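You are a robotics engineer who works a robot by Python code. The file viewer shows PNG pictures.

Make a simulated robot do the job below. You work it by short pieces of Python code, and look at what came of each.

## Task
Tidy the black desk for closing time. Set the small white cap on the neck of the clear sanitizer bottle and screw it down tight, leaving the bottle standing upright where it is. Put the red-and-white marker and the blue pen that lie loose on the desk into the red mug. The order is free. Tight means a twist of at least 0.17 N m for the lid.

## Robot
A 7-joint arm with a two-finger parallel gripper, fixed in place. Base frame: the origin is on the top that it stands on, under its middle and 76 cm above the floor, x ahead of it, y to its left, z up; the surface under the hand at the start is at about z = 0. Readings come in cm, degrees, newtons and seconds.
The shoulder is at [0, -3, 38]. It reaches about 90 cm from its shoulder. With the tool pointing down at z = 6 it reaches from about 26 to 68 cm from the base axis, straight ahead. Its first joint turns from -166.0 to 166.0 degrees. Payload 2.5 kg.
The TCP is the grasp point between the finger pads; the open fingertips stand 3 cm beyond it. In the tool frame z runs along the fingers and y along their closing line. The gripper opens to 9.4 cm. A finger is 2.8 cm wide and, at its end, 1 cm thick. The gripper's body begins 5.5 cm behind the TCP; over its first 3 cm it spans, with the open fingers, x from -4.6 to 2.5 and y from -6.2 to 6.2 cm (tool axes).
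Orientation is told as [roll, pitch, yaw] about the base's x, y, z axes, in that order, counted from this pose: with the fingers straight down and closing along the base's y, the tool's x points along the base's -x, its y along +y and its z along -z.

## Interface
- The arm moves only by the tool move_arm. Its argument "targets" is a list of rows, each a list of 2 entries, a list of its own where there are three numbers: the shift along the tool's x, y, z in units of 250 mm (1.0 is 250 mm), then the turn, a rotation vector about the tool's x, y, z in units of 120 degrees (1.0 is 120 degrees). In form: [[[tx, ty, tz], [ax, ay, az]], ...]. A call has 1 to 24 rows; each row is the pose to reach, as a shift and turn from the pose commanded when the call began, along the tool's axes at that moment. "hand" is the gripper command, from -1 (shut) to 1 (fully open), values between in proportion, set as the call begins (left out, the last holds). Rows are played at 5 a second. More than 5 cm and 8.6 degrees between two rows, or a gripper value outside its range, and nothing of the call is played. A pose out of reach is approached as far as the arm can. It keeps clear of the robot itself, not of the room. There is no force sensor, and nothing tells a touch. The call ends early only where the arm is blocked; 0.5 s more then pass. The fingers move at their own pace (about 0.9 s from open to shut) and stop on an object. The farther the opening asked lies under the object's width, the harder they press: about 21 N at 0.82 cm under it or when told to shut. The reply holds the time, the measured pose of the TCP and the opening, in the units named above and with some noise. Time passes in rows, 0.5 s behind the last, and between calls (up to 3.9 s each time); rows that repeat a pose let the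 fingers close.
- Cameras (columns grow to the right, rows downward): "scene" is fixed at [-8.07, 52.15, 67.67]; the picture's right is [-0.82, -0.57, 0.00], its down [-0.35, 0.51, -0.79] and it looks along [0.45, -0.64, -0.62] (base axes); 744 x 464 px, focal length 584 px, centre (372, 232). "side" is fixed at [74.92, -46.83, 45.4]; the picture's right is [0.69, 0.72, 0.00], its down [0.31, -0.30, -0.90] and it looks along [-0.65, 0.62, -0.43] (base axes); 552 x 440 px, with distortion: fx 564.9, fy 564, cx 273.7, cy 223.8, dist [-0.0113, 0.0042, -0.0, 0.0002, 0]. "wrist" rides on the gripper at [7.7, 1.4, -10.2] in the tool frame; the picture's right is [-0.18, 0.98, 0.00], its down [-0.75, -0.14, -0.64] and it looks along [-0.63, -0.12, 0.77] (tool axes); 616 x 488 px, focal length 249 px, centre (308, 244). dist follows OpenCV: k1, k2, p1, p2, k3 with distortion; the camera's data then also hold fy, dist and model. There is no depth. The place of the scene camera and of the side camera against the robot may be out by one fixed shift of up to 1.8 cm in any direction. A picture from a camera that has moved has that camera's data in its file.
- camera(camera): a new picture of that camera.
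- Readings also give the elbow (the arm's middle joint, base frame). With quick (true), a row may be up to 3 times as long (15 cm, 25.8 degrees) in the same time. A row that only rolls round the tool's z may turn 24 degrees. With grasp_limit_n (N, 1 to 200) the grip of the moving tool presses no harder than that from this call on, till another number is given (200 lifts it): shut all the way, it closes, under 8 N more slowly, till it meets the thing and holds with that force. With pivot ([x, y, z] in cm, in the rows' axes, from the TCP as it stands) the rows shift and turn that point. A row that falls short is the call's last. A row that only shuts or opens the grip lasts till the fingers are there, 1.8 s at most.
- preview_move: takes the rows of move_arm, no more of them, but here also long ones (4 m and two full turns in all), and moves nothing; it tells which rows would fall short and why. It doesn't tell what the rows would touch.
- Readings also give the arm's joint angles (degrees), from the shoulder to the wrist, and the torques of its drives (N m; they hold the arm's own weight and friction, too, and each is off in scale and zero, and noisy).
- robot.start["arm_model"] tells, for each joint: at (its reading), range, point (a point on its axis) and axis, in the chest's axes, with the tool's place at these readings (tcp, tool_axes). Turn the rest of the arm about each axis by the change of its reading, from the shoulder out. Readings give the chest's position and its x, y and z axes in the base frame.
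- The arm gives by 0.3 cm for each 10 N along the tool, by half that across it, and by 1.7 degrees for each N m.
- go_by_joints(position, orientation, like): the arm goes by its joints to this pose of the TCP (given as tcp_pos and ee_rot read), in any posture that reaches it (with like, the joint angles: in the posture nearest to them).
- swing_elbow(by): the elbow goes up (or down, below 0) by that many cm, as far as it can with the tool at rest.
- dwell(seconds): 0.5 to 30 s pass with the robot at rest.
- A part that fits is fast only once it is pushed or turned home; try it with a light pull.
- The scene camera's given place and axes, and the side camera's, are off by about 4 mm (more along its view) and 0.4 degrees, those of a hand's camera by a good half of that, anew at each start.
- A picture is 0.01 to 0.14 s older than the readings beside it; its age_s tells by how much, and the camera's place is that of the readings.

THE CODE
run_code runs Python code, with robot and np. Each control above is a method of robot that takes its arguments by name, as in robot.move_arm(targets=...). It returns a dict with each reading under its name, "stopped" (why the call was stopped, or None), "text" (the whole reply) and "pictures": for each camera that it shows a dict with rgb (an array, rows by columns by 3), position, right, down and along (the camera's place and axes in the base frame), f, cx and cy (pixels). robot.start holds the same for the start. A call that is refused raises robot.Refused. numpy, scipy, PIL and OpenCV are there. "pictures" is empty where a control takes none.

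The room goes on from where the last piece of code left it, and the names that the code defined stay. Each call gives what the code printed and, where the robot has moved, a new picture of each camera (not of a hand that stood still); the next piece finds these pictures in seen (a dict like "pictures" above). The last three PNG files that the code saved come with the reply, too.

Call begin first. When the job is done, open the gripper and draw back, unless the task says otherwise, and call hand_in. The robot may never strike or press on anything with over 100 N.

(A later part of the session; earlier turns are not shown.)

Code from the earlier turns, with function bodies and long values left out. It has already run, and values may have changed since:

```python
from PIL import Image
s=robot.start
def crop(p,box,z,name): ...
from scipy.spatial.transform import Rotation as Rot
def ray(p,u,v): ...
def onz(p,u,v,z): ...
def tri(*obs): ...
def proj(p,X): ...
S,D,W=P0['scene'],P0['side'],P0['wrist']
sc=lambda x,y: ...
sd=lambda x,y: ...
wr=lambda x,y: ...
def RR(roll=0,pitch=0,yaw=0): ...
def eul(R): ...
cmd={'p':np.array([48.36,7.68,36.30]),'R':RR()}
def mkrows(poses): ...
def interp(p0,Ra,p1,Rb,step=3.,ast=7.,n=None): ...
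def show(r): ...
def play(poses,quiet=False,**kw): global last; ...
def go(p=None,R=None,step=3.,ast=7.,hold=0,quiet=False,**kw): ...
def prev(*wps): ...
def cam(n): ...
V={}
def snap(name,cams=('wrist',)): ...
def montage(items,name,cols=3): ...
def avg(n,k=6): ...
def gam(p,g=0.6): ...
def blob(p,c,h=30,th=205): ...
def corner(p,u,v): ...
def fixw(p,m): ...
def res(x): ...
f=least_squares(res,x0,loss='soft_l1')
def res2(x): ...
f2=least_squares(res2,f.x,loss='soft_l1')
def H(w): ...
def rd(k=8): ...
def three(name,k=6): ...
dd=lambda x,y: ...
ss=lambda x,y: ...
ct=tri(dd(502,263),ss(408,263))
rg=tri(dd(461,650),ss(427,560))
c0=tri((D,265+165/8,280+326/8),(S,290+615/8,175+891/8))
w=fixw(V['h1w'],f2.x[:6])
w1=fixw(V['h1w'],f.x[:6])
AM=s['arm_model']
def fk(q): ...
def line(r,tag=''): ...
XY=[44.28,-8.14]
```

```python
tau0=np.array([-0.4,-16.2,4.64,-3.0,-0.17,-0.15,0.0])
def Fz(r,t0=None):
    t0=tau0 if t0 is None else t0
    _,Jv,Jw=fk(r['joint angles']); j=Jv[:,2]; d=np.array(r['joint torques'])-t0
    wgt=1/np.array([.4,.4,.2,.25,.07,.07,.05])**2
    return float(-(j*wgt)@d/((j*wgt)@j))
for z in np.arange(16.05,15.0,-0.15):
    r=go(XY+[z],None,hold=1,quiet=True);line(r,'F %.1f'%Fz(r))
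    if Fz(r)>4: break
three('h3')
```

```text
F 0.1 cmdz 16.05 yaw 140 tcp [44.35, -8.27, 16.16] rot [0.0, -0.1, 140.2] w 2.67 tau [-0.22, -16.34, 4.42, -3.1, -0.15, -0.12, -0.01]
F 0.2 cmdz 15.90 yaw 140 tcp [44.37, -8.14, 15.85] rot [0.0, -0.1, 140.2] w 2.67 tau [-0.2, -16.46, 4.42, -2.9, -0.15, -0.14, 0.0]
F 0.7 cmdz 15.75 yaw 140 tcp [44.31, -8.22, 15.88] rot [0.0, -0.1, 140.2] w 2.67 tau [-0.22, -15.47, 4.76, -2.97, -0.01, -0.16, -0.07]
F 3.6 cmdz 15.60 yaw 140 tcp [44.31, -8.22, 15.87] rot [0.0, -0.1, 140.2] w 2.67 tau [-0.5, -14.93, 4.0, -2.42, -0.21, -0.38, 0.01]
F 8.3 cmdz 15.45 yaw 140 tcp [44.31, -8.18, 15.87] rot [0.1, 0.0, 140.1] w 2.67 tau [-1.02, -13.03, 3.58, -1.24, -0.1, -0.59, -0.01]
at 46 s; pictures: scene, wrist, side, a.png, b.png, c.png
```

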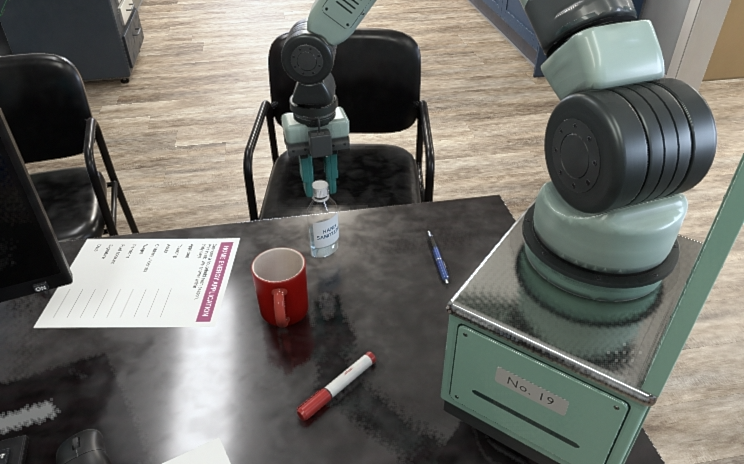

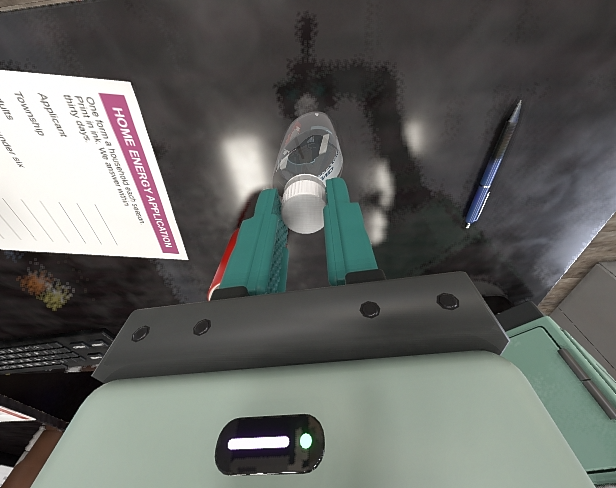

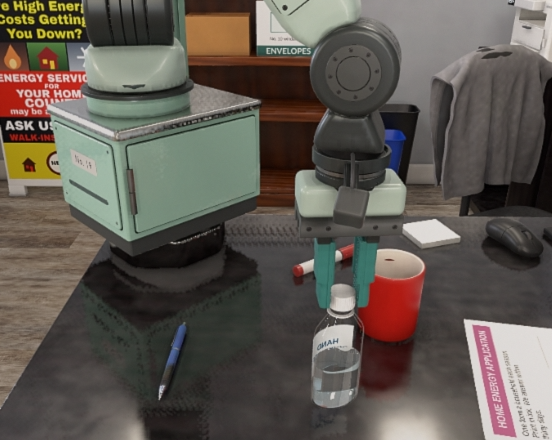

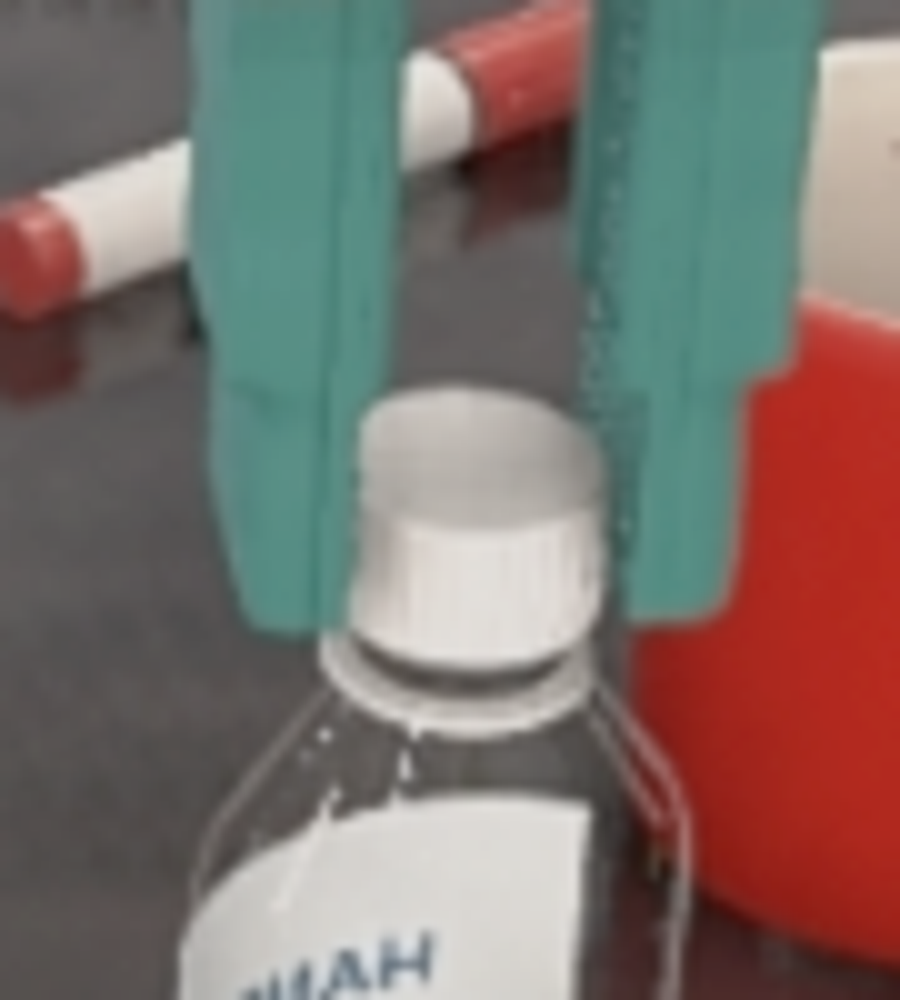

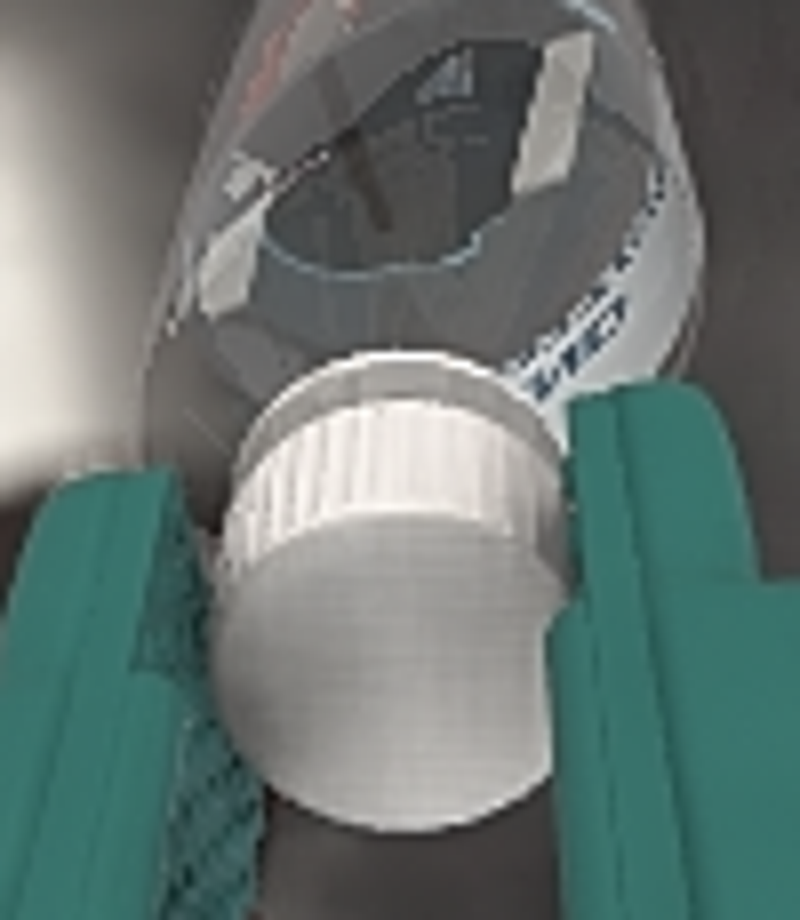

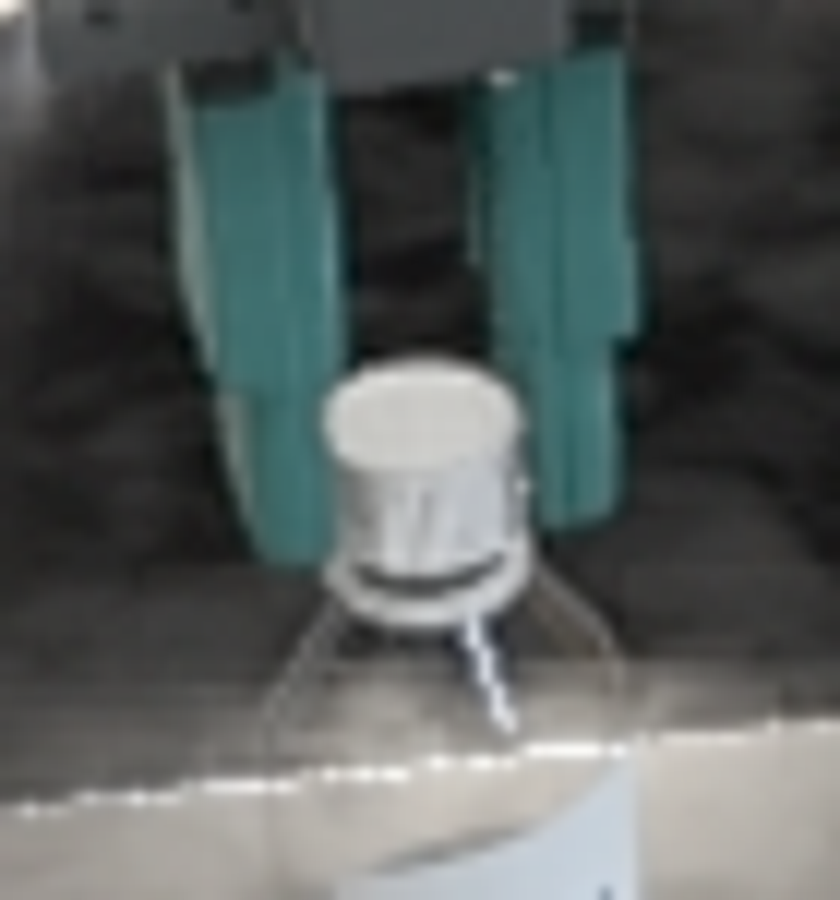

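```python
XY=[44.24,-8.18]
yaw=140.
strip=[]
def bot(tag=''):
    p=cam('side'); im=Image.fromarray(gam(p,.8)['rgb']).crop((305,275,375,415)).resize((280,560),Image.BICUBIC)
    from PIL import ImageDraw
    ImageDraw.Draw(im).text((4,4),tag,fill=(255,255,0)); strip.append(im)
def savestrip(name='a.png',n=6):
    ims=strip[-n:];Mx=Image.new('RGB',(280*len(ims),560))
    for i,im in enumerate(ims): Mx.paste(im,(280*i,0))
    Mx.save(name)
def turn(dy,z,ast=5,hold=0):
    global yaw
    yaw+=dy
    r=go(XY+[z],RR(0,0,yaw),ast=ast,hold=hold,quiet=True);line(r,'F~%.1f'%((r['tcp_pos'][2]-z)/0.03));return r
bot('start')
for i in range(5):
    turn(-18,15.45-0.02*i);bot('%d'%yaw)
savestrip()
```

```text
F~13.3 cmdz 15.45 yaw 122 tcp [44.3, -8.25, 15.85] rot [-0.1, -0.1, 122.0] w 2.67 tau [0.18, -14.53, 2.7, -2.06, -0.16, -0.3, 0.03]
F~13.3 cmdz 15.43 yaw 104 tcp [44.31, -8.25, 15.83] rot [0.0, -0.3, 104.4] w 2.67 tau [-0.49, -14.11, 2.45, -2.42, -0.14, -0.27, -0.02]
F~9.3 cmdz 15.41 yaw 86 tcp [44.12, -8.24, 15.69] rot [-0.1, -0.1, 86.1] w 2.67 tau [0.16, -13.44, 2.82, -2.14, -0.02, -0.22, -0.06]
F~9.3 cmdz 15.39 yaw 68 tcp [44.1, -8.28, 15.67] rot [-0.1, -0.2, 68.3] w 2.67 tau [0.53, -14.25, 1.75, -1.99, -0.1, -0.28, 0.06]
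F~9.3 cmdz 15.37 yaw 50 tcp [44.12, -8.29, 15.65] rot [0.0, -0.3, 50.5] w 2.67 tau [0.12, -14.22, 1.17, -1.93, -0.28, -0.02, 0.03]
at 52 s; pictures: scene, wrist, side, a.png
```

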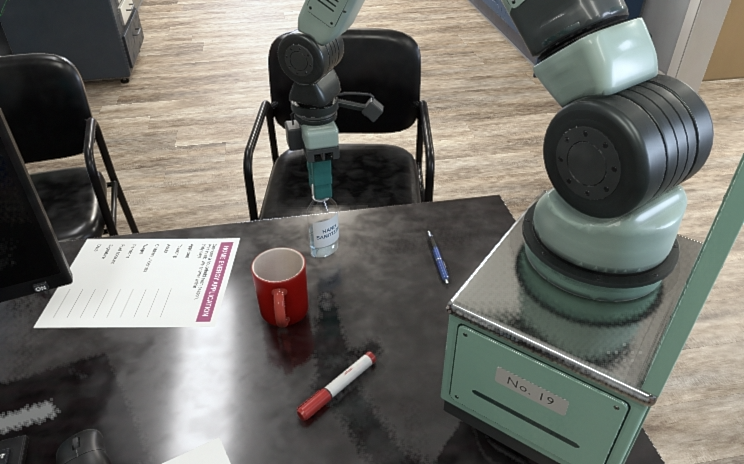

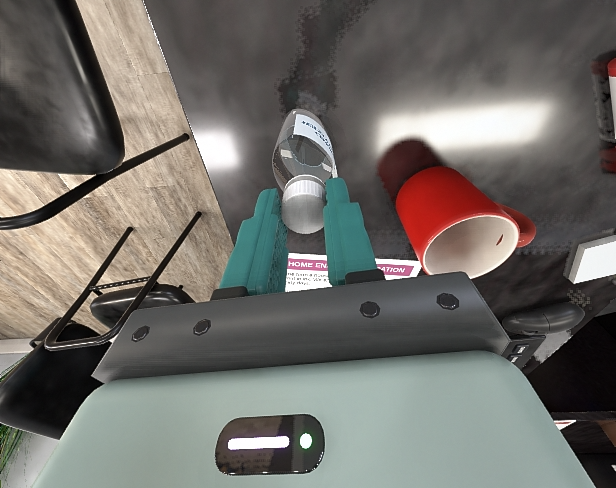

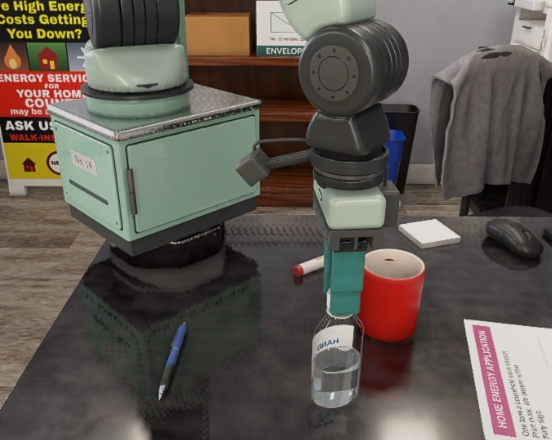

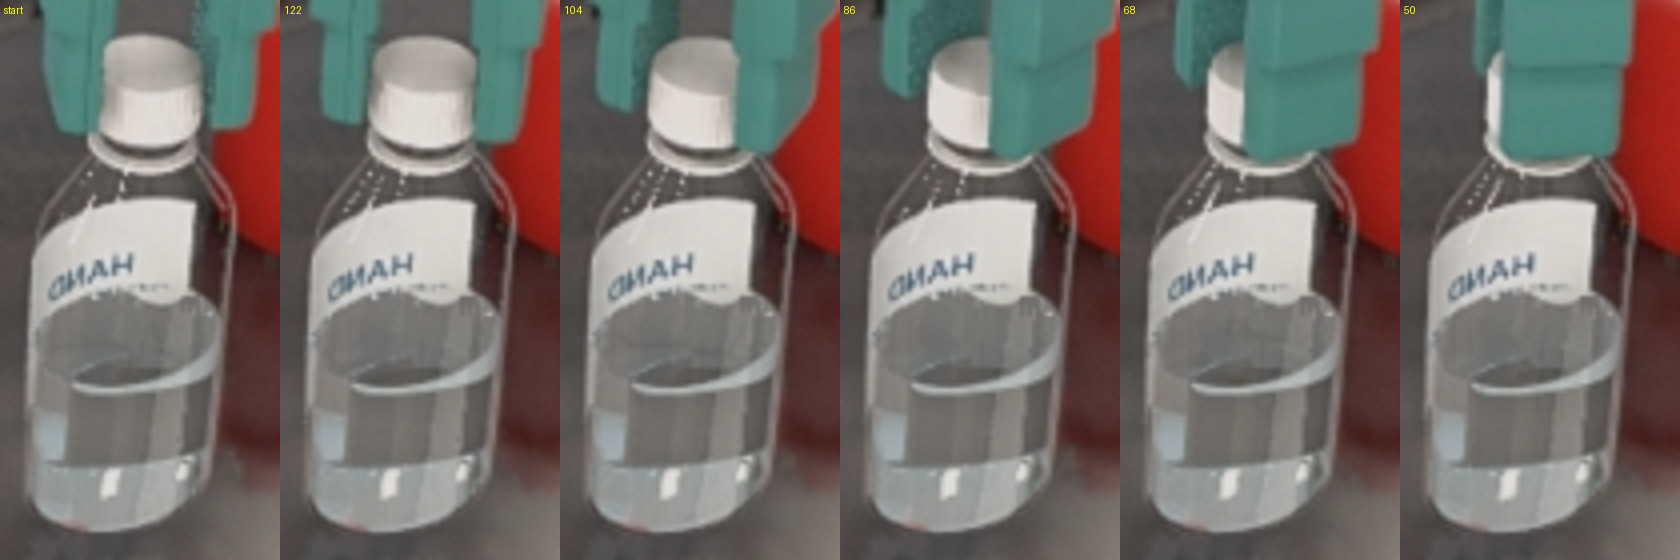

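```python
z=15.30
for i in range(6):
    r=turn(-15,z);bot('%d'%yaw); z-=0.025
    if abs(r['joint torques'][6])>0.13: break
savestrip()
```

```text
F~11.3 cmdz 15.30 yaw 35 tcp [44.11, -8.29, 15.64] rot [0.1, -0.3, 35.4] w 2.67 tau [0.22, -14.34, 0.85, -1.75, -0.16, -0.05, 0.0]
F~14.5 cmdz 15.28 yaw 20 tcp [44.35, -8.16, 15.71] rot [-0.1, -0.1, 20.3] w 2.67 tau [0.44, -12.7, 1.3, -1.17, -0.06, -0.18, -0.06]
F~14.7 cmdz 15.25 yaw 5 tcp [44.34, -8.15, 15.69] rot [0.0, -0.1, 5.2] w 2.67 tau [-0.5, -13.1, 1.26, -1.68, 0.05, -0.36, -0.02]
F~15.2 cmdz 15.22 yaw -10 tcp [44.33, -8.19, 15.68] rot [0.0, -0.2, -9.8] w 2.67 tau [0.08, -12.62, 0.01, -2.12, -0.16, -0.16, 0.03]
F~15.3 cmdz 15.20 yaw -25 tcp [44.33, -8.16, 15.66] rot [0.0, -0.2, -25.1] w 2.67 tau [-0.38, -13.29, 0.63, -1.54, 0.06, -0.27, 0.04]
F~10.8 cmdz 15.17 yaw -40 tcp [44.32, -8.2, 15.5] rot [0.2, -0.2, -40.2] w 2.67 tau [0.01, -12.67, 0.22, -1.67, 0.05, -0.39, 0.0]
at 58 s; pictures: scene, wrist, side, a.png
```

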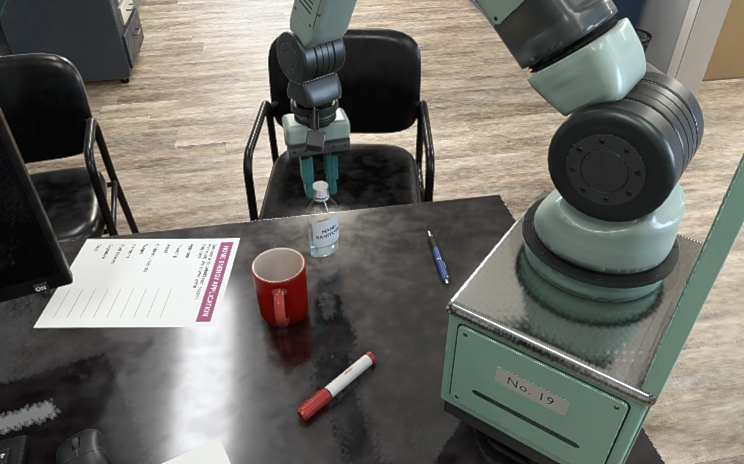

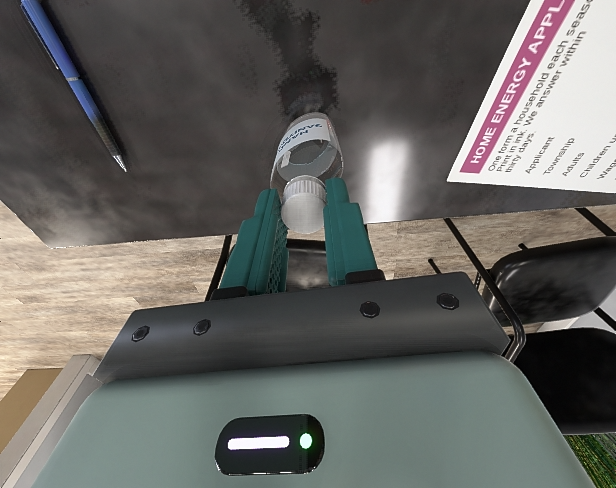

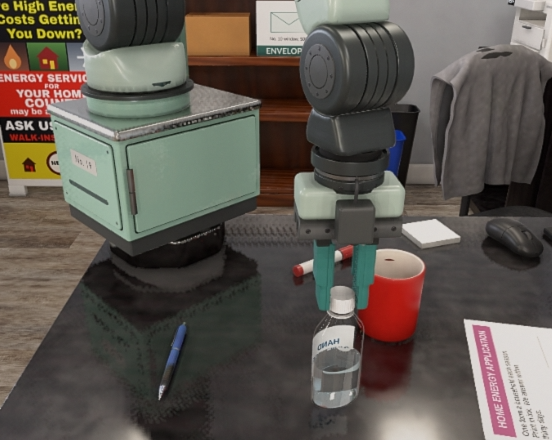

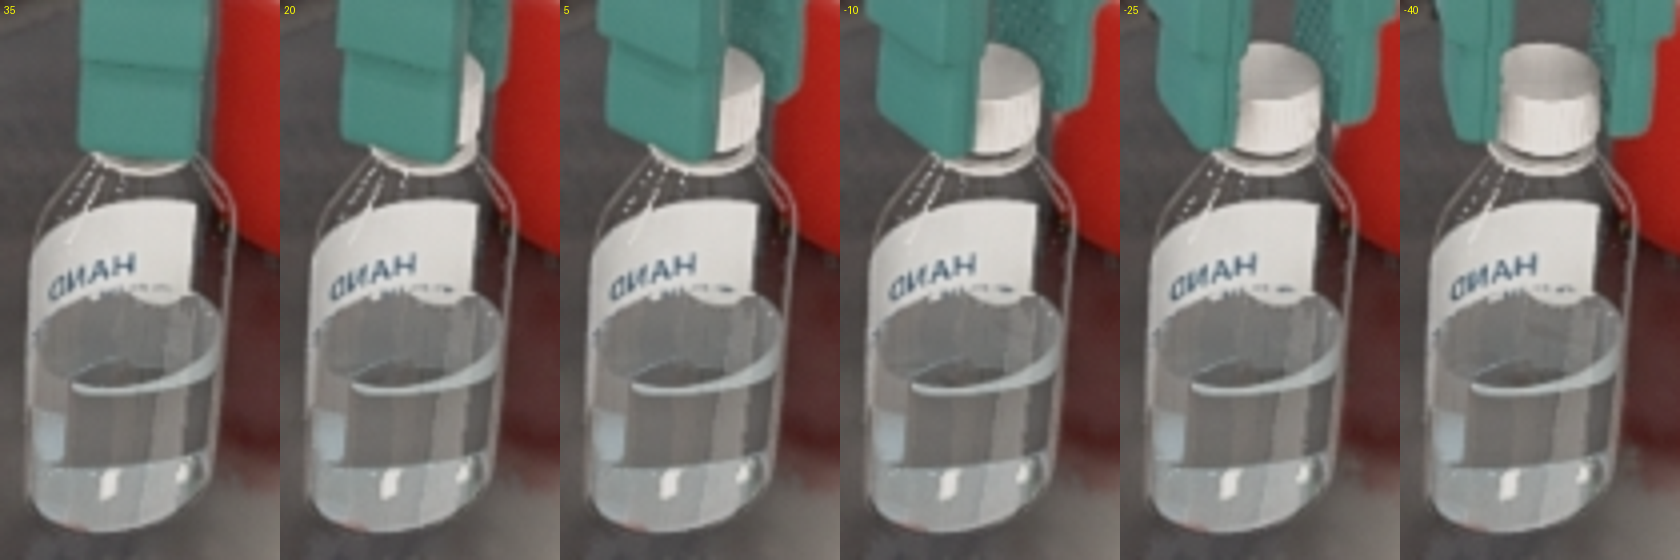

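```python
z=15.05
for i in range(6):
    r=turn(-12,z,ast=4);bot('%d'%yaw); z-=0.025
    if abs(r['joint torques'][6])>0.13: break
savestrip()
V['k1']=avg('wrist',3)
montage([(V[k],(305,195),45,6) for k in ['h3w','k1']],'b.png',2)
```

```text
F~14.7 cmdz 15.05 yaw -52 tcp [44.3, -8.2, 15.49] rot [0.1, -0.2, -51.7] w 2.67 tau [-0.15, -11.33, 0.17, -1.19, -0.03, -0.04, -0.01]
F~14.8 cmdz 15.03 yaw -64 tcp [44.32, -8.22, 15.47] rot [0.1, -0.1, -63.6] w 2.67 tau [0.48, -11.44, -0.48, -1.39, -0.16, -0.25, -0.01]
F~15.3 cmdz 15.00 yaw -76 tcp [44.33, -8.19, 15.46] rot [0.1, -0.2, -76.1] w 2.67 tau [0.67, -10.65, 0.59, -1.09, 0.11, -0.3, -0.05]
F~15.8 cmdz 14.97 yaw -88 tcp [44.31, -8.2, 15.45] rot [0.1, -0.2, -87.8] w 2.67 tau [0.29, -10.72, -0.44, -0.32, -0.05, -0.3, 0.01]
F~16.7 cmdz 14.95 yaw -100 tcp [44.35, -8.2, 15.45] rot [0.1, -0.1, -99.6] w 2.67 tau [0.67, -11.12, -0.09, -0.17, -0.07, -0.17, 0.04]
F~16.8 cmdz 14.92 yaw -112 tcp [44.39, -8.2, 15.43] rot [0.1, 0.0, -111.8] w 2.67 tau [-0.07, -10.97, -0.52, -0.07, 0.06, -0.27, 0.11]
crop origin 260 150 zoom 6
crop origin 260 150 zoom 6
at 64 s; pictures: scene, wrist, side, a.png, b.png
```

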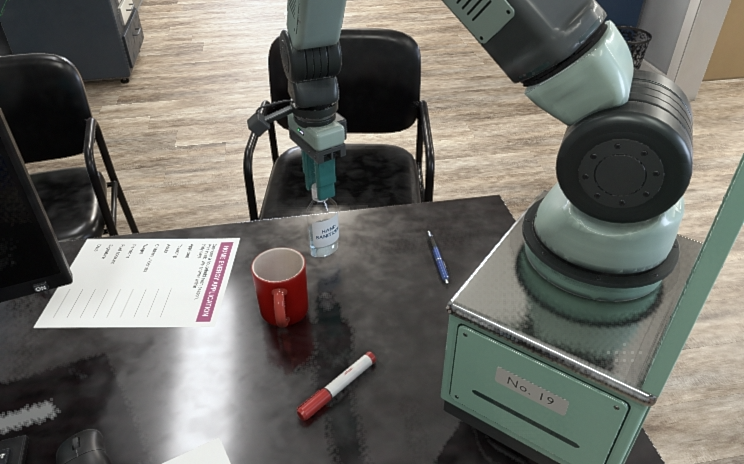

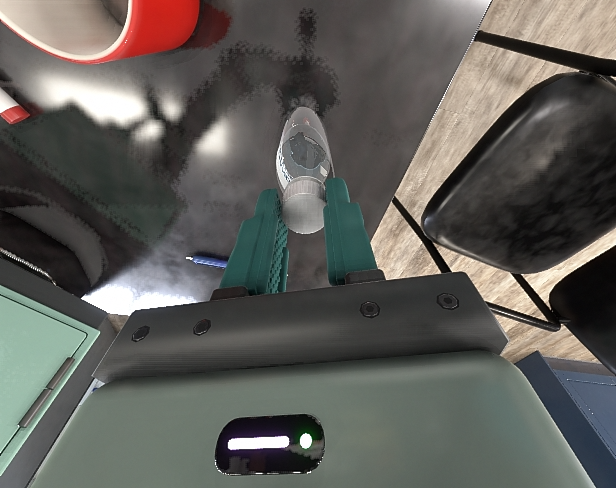

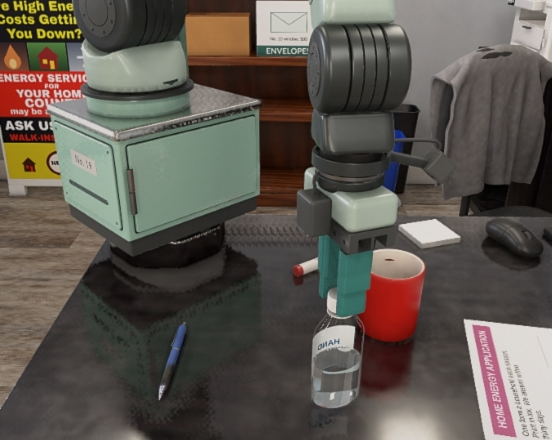

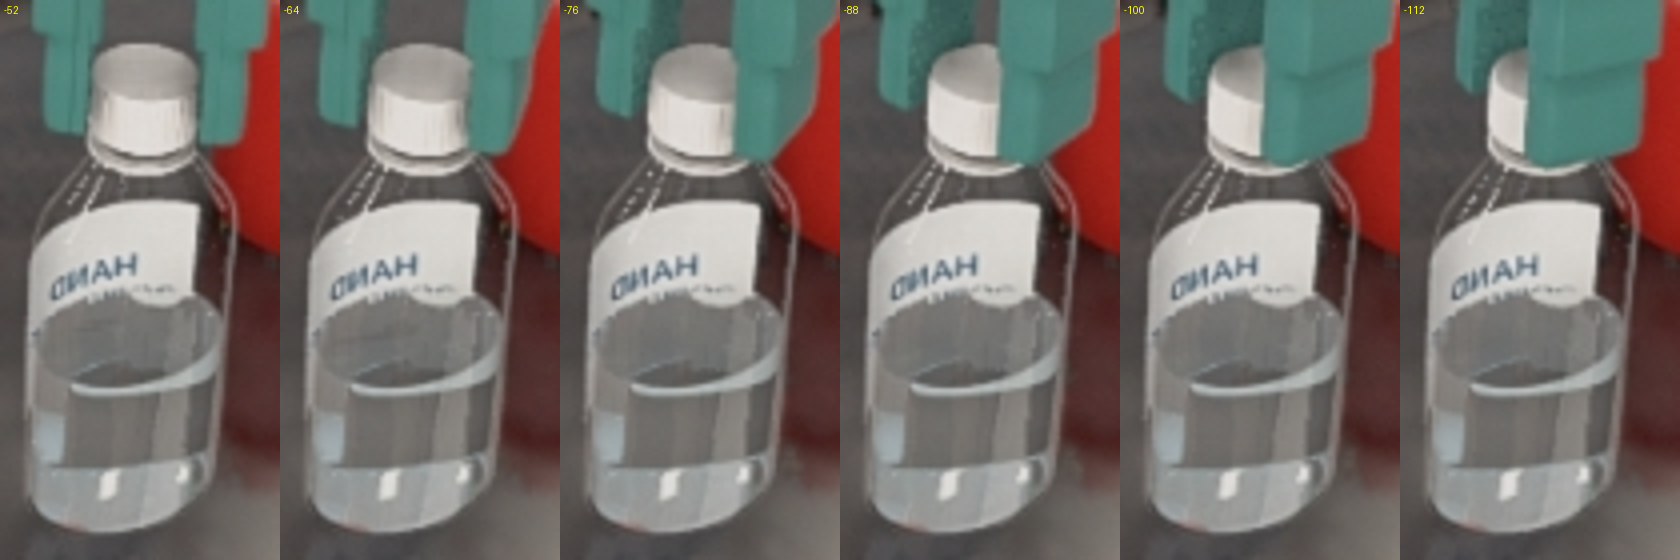

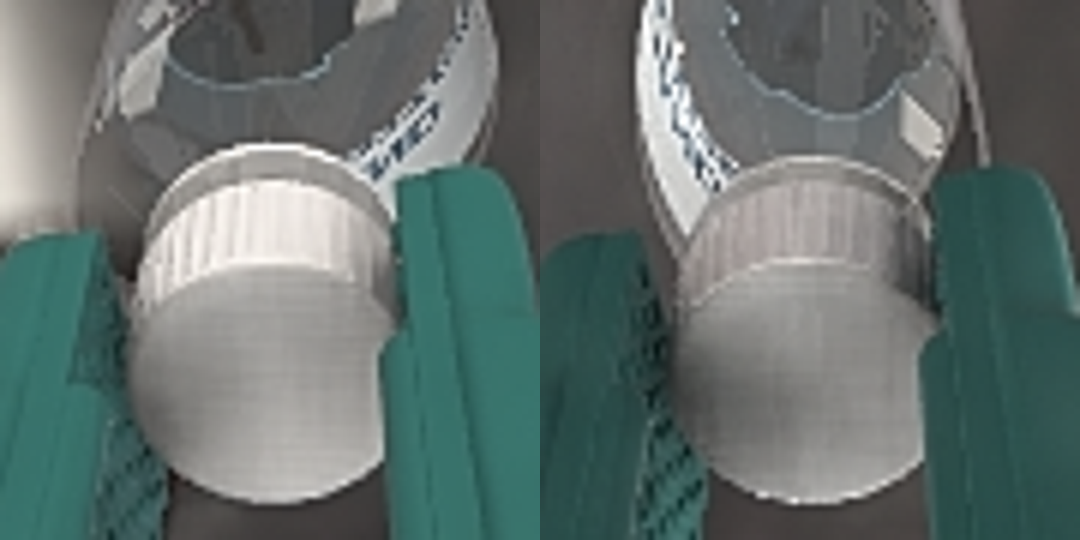

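```python
def meas(n=5):
    rs=[robot.dwell(seconds=0.5) for _ in range(n)]
    T=np.array([r['joint torques'] for r in rs]);print('   mean tau',T.mean(0),'t7',T[:,6],'z',np.mean([r['tcp_pos'][2] for r in rs]).round(2),'yaw',rs[-1]['ee_rot'][2],'w',rs[-1]['width'],'t',rs[-1]['t'])
    return T[:,6].mean()
meas()
z=14.78
for i in range(5):
    r=turn(-6,z,ast=3);t7=meas(3);bot('%d'%yaw); z-=0.015
    if t7>0.15: break
savestrip()
V['k2']=avg('wrist',3)
montage([(V[k],(305,195),45,6) for k in ['k1','k2']],'b.png',2)
print(last['text'])
```

```text
mean tau [  0.1  -10.55  -0.3   -0.38  -0.06  -0.19   0.01] t7 [ 0.06  0.01 -0.01  0.02 -0.01] z 15.43 yaw -111.9 w 2.67 t 66.9
F~21.3 cmdz 14.78 yaw -118 tcp [44.4, -8.23, 15.42] rot [0.1, 0.0, -117.4] w 2.67 tau [0.97, -9.24, -0.07, 0.34, 0.04, -0.44, 0.12]
   mean tau [ 0.38 -8.75 -0.13  0.35 -0.05 -0.36  0.05] t7 [0.08 0.03 0.03] z 15.42 yaw -117.7 w 2.67 t 69.2
F~24.8 cmdz 14.76 yaw -124 tcp [44.37, -8.29, 15.51] rot [0.1, 0.1, -123.8] w 2.67 tau [-0.15, -8.56, -0.27, 0.08, 0.1, -0.24, 0.17]
   mean tau [ 0.13 -8.87 -0.14  0.04 -0.04 -0.32  0.06] t7 [0.1  0.06 0.03] z 15.51 yaw -124.2 w 2.67 t 71.4
F~25.3 cmdz 14.75 yaw -130 tcp [44.35, -8.34, 15.51] rot [0.4, 0.1, -129.6] w 2.67 tau [-0.52, -8.53, 0.44, 0.45, 0.24, -0.02, 0.14]
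   mean tau [-0.49 -8.83  0.71  0.58  0.1  -0.01  0.04] t7 [0.09 0.   0.03] z 15.51 yaw -129.9 w 2.67 t 73.7
F~25.8 cmdz 14.73 yaw -136 tcp [44.35, -8.34, 15.51] rot [0.2, 0.1, -135.4] w 2.67 tau [-0.94, -9.15, 0.78, 0.0, 0.26, -0.22, 0.16]
   mean tau [-0.75 -8.98  0.87  0.01  0.25 -0.19  0.06] t7 [0.12 0.05 0.02] z 15.51 yaw -135.7 w 2.67 t 76.0
F~26.3 cmdz 14.72 yaw -142 tcp [44.36, -8.3, 15.51] rot [0.0, 0.1, -141.8] w 2.67 tau [-0.54, -8.27, 0.04, -0.48, 0.3, -0.42, 0.15]
   mean tau [-0.16 -8.97  0.12 -0.37  0.15 -0.49  0.07] t7 [0.11 0.05 0.05] z 15.51 yaw -142.2 w 2.67 t 78.3
crop origin 260 150 zoom 6
crop origin 260 150 zoom 6
t: 76.8
tcp_pos: [44.36, -8.3, 15.51]
ee_rot: [0.0, 0.1, -141.8]
width: 2.67
joint angles: [-16.7, 45.2, -30.5, 112.5, 41.1, 33.4, 100.0]
joint torques: [-0.54, -8.27, 0.04, -0.48, 0.3, -0.42, 0.15]
elbow: [27.4, 3.23, 61.47]
joints allow a turn about the tool's z of: [90.0, -360.0]
chest position: [0.02, -0.08, 37.98]
chest axes: [[1.0, 0.0, 0.0003], [0.0, 1.0, -0.0001], [-0.0003, 0.0001, 1.0]]
at 78 s; pictures: scene, wrist, side, a.png, b.png
```

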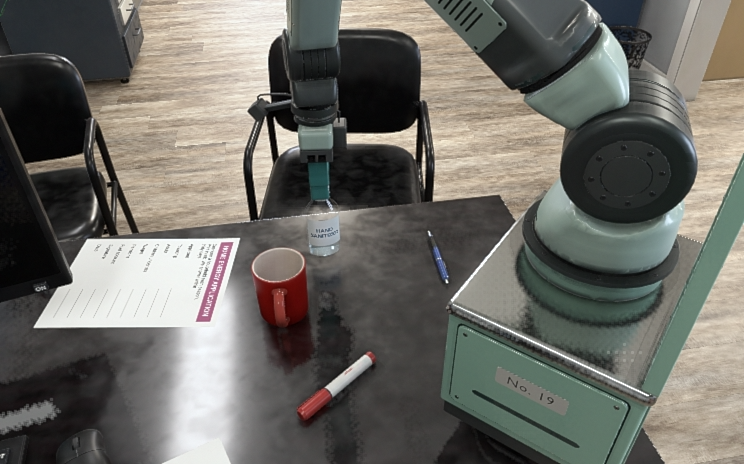

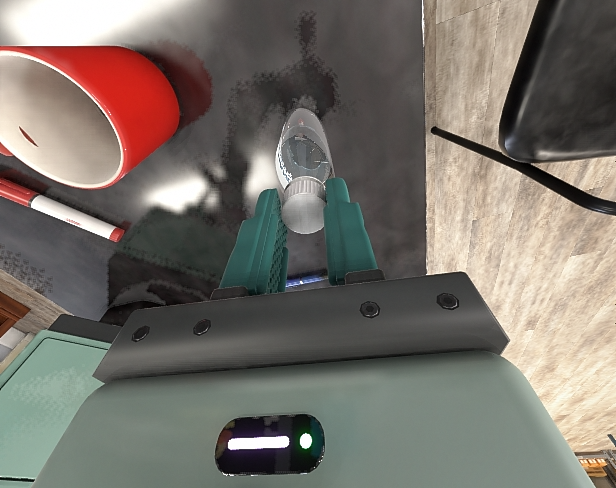

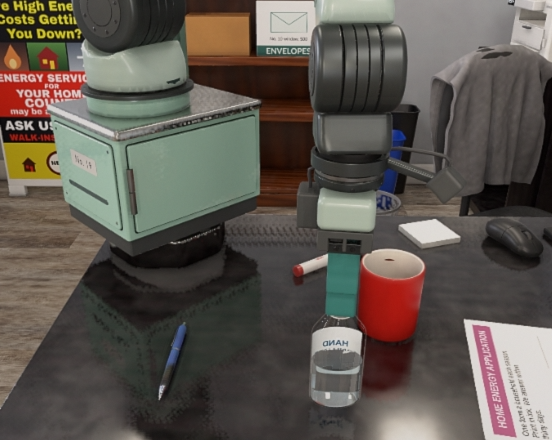

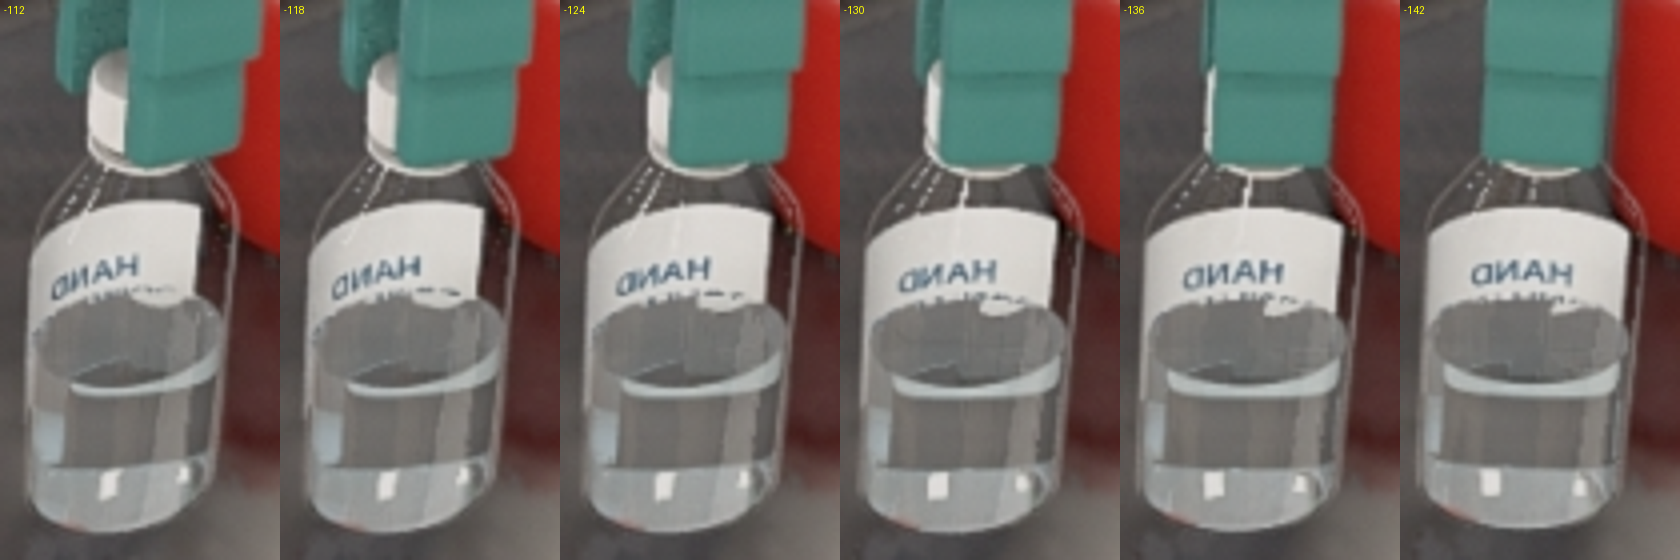

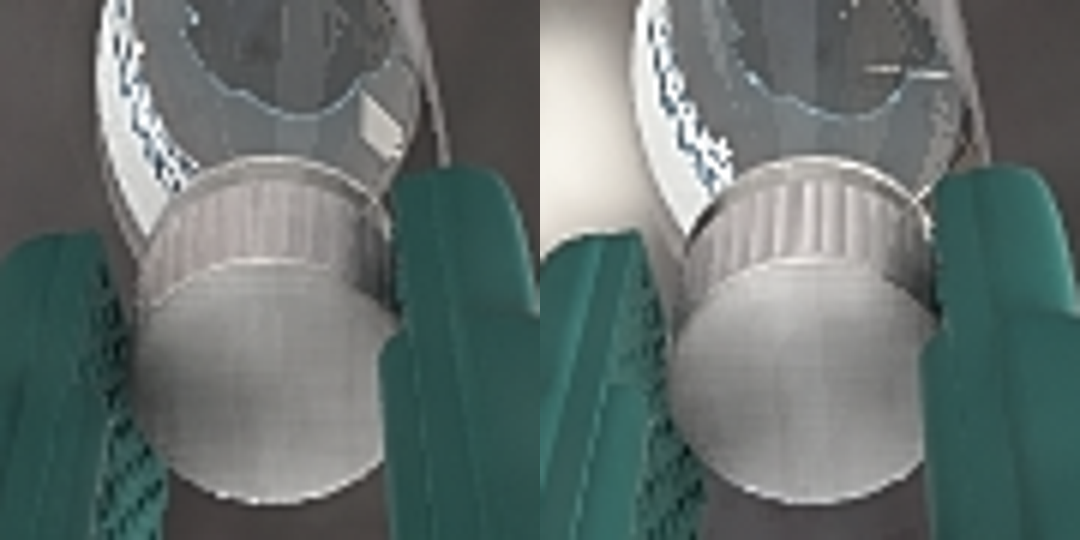

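```python
XY=[44.28,-8.2]
r=turn(0,15.2,hold=1); r=turn(0,15.5,hold=1); meas(2); bot('unl')
for i in range(3):
    turn(15,15.5,ast=4);bot('%d'%yaw)
meas(2)
savestrip(n=4)
V['k3']=avg('wrist',3)
montage([(V[k],(305,175),70,4) for k in ['k1','k2','k3']],'b.png',3)
```

```text
F~9.7 cmdz 15.20 yaw -142 tcp [44.26, -8.26, 15.49] rot [0.3, 0.3, -142.2] w 2.67 tau [0.17, -12.03, -1.32, -1.13, -0.24, 0.08, 0.0]
F~-0.3 cmdz 15.50 yaw -142 tcp [44.28, -8.27, 15.49] rot [0.2, 0.2, -142.2] w 2.67 tau [0.06, -15.01, -2.11, -2.4, -0.15, -0.04, 0.03]
   mean tau [  0.12 -15.45  -1.98  -2.22  -0.15  -0.07  -0.04] t7 [-0.03 -0.04] z 15.49 yaw -142.2 w 2.67 t 80.2
F~0.0 cmdz 15.50 yaw -127 tcp [44.22, -8.24, 15.5] rot [0.1, 0.2, -127.2] w 2.67 tau [0.23, -17.17, -1.57, -3.21, -0.14, -0.22, -0.02]
F~-0.3 cmdz 15.50 yaw -112 tcp [44.22, -8.22, 15.49] rot [0.0, 0.2, -112.0] w 2.67 tau [0.38, -17.22, -1.21, -2.99, -0.16, -0.15, -0.05]
F~0.0 cmdz 15.50 yaw -97 tcp [44.22, -8.23, 15.5] rot [0.0, 0.2, -97.3] w 2.67 tau [0.02, -17.22, -0.86, -3.57, -0.17, -0.11, -0.02]
   mean tau [ -0.14 -16.87  -1.14  -3.31  -0.06  -0.09  -0.01] t7 [ 0.   -0.01] z 15.49 yaw -97.3 w 2.67 t 84.6
crop origin 235 105 zoom 4
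crop origin 235 105 zoom 4
crop origin 235 105 zoom 4
at 85 s; pictures: scene, wrist, side, a.png, b.png
```

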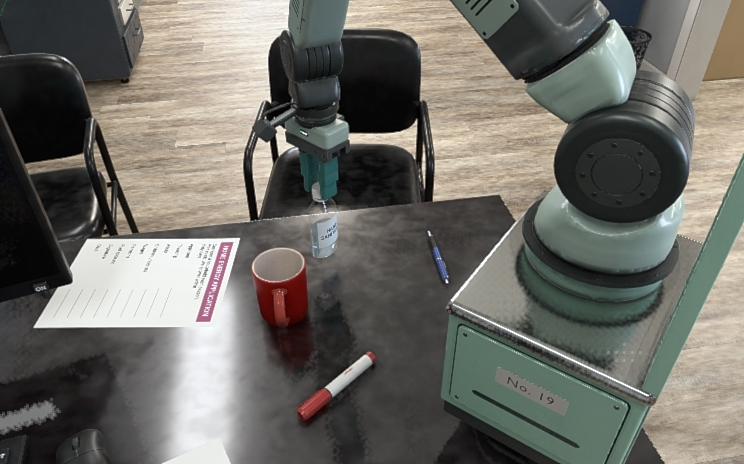

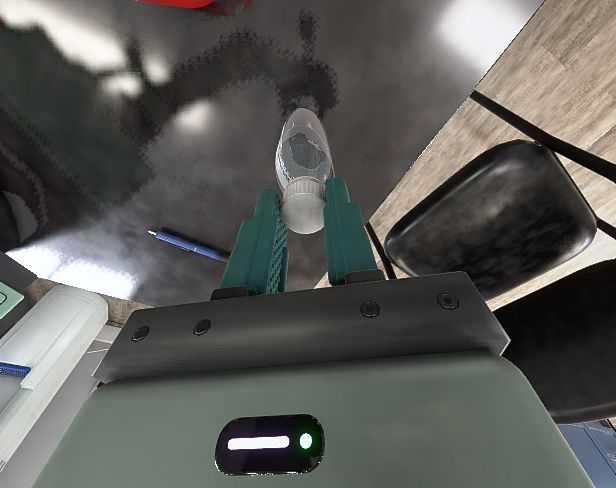

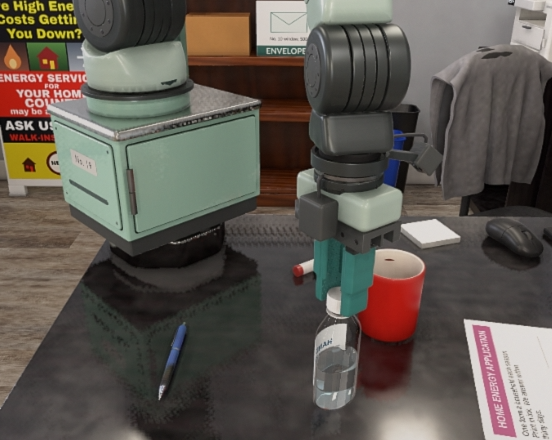

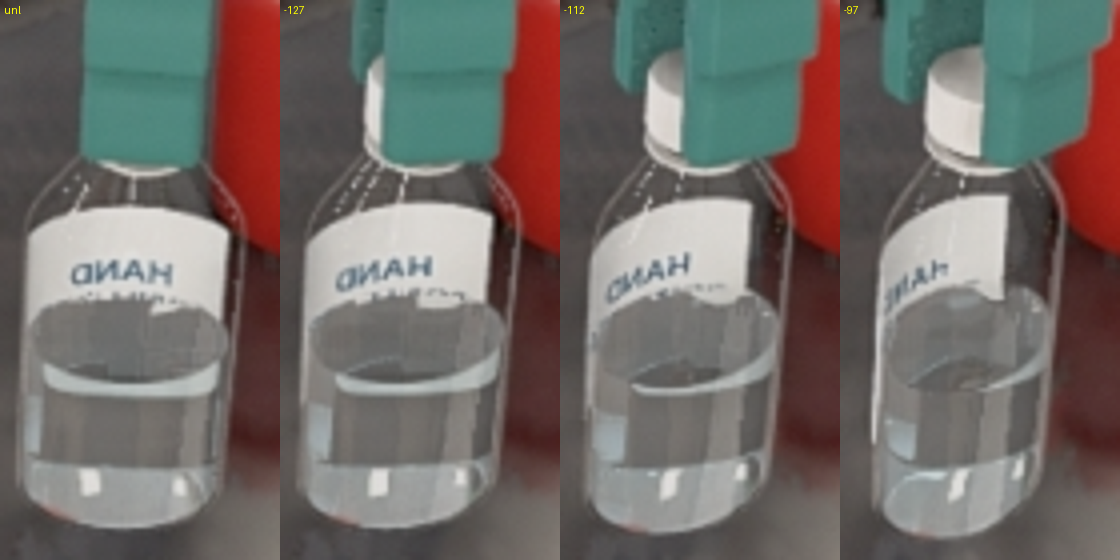

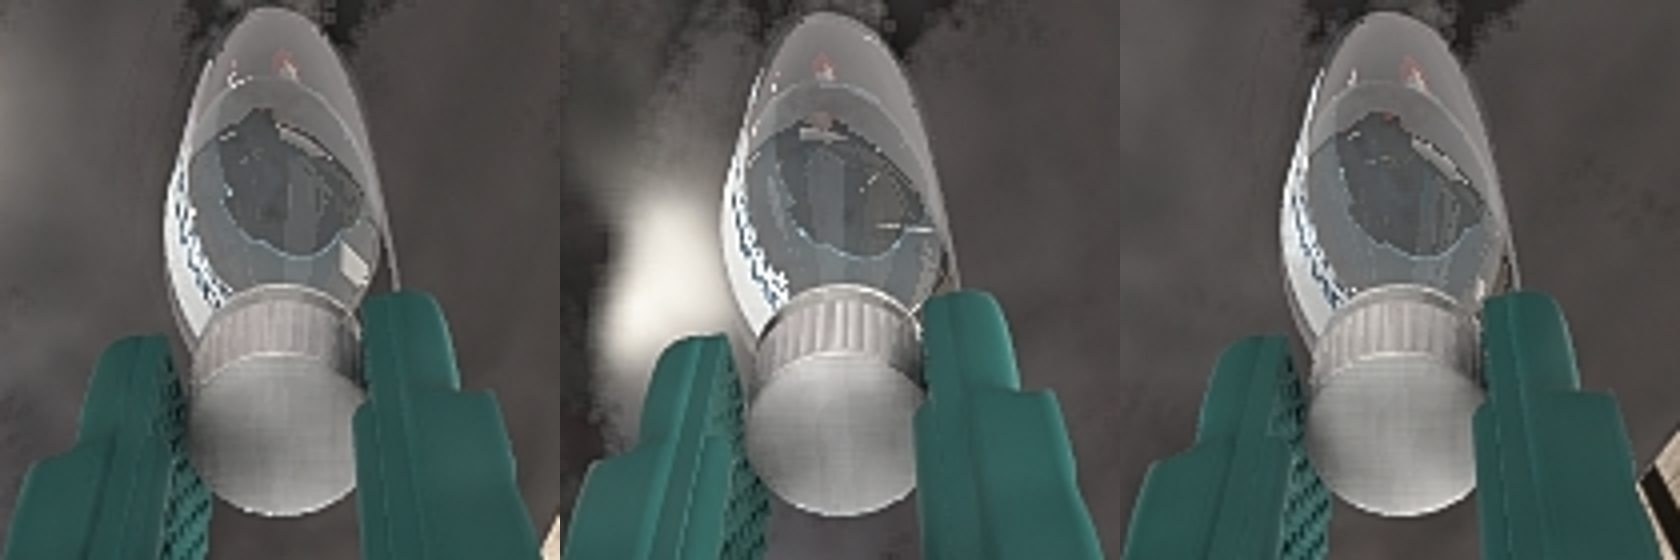

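```python
for z in (15.1,14.75,14.55,14.35):
    r=turn(0,z,hold=1)
    if r['tcp_pos'][2]<15.25: print('slip?');break
meas(2);bot('press')
V['k4']=avg('wrist',3)
if r['tcp_pos'][2]>=15.25:
    for i in range(2):
        r=turn(-6,z,ast=3);meas(2);bot('%d'%yaw)
        if r['tcp_pos'][2]<15.25 or r['joint torques'][6]>0.35: break
V['k5']=avg('wrist',3)
savestrip(n=3)
montage([(V[k],(305,185),55,5) for k in ['k3','k4','k5']],'b.png',3)
```

```text
F~13.0 cmdz 15.10 yaw -97 tcp [44.27, -8.25, 15.49] rot [-0.1, 0.2, -97.3] w 2.67 tau [-0.35, -11.27, -0.4, -2.19, -0.05, -0.68, 0.01]
F~24.7 cmdz 14.75 yaw -97 tcp [44.29, -8.22, 15.49] rot [-0.1, 0.2, -97.3] w 2.67 tau [-0.13, -9.38, 0.95, -0.85, 0.25, -0.86, -0.06]
F~30.7 cmdz 14.55 yaw -97 tcp [44.36, -8.18, 15.47] rot [-0.1, 0.2, -97.3] w 2.67 tau [-0.16, -7.64, 0.51, -0.34, 0.13, -1.24, -0.05]
F~37.0 cmdz 14.35 yaw -97 tcp [44.34, -8.18, 15.46] rot [0.1, 0.3, -97.3] w 2.67 tau [0.33, -5.34, 1.14, 0.72, 0.15, -1.12, -0.07]
   mean tau [ 0.1  -5.12  0.8   0.46  0.06 -1.06 -0.04] t7 [-0.04 -0.04] z 15.46 yaw -97.3 w 2.67 t 87.6
F~37.0 cmdz 14.35 yaw -103 tcp [44.4, -8.14, 15.46] rot [0.0, 0.4, -102.5] w 2.67 tau [0.31, -5.21, 0.42, 0.88, 0.13, -1.08, 0.15]
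   mean tau [ 0.41 -4.87  0.53  0.75  0.05 -0.96  0.07] t7 [0.09 0.05] z 15.46 yaw -102.9 w 2.67 t 89.5
F~37.7 cmdz 14.35 yaw -109 tcp [44.47, -8.29, 15.48] rot [0.2, 0.1, -108.8] w 2.67 tau [1.23, -5.09, 0.07, 1.04, -0.02, -0.65, 0.11]
   mean tau [ 0.37 -4.59  0.14  1.28 -0.14 -0.67  0.06] t7 [0.06 0.06] z 15.48 yaw -109.1 w 2.67 t 91.2
crop origin 250 130 zoom 5
crop origin 250 130 zoom 5
crop origin 250 130 zoom 5
at 91 s; pictures: scene, wrist, side, a.png, b.png
```

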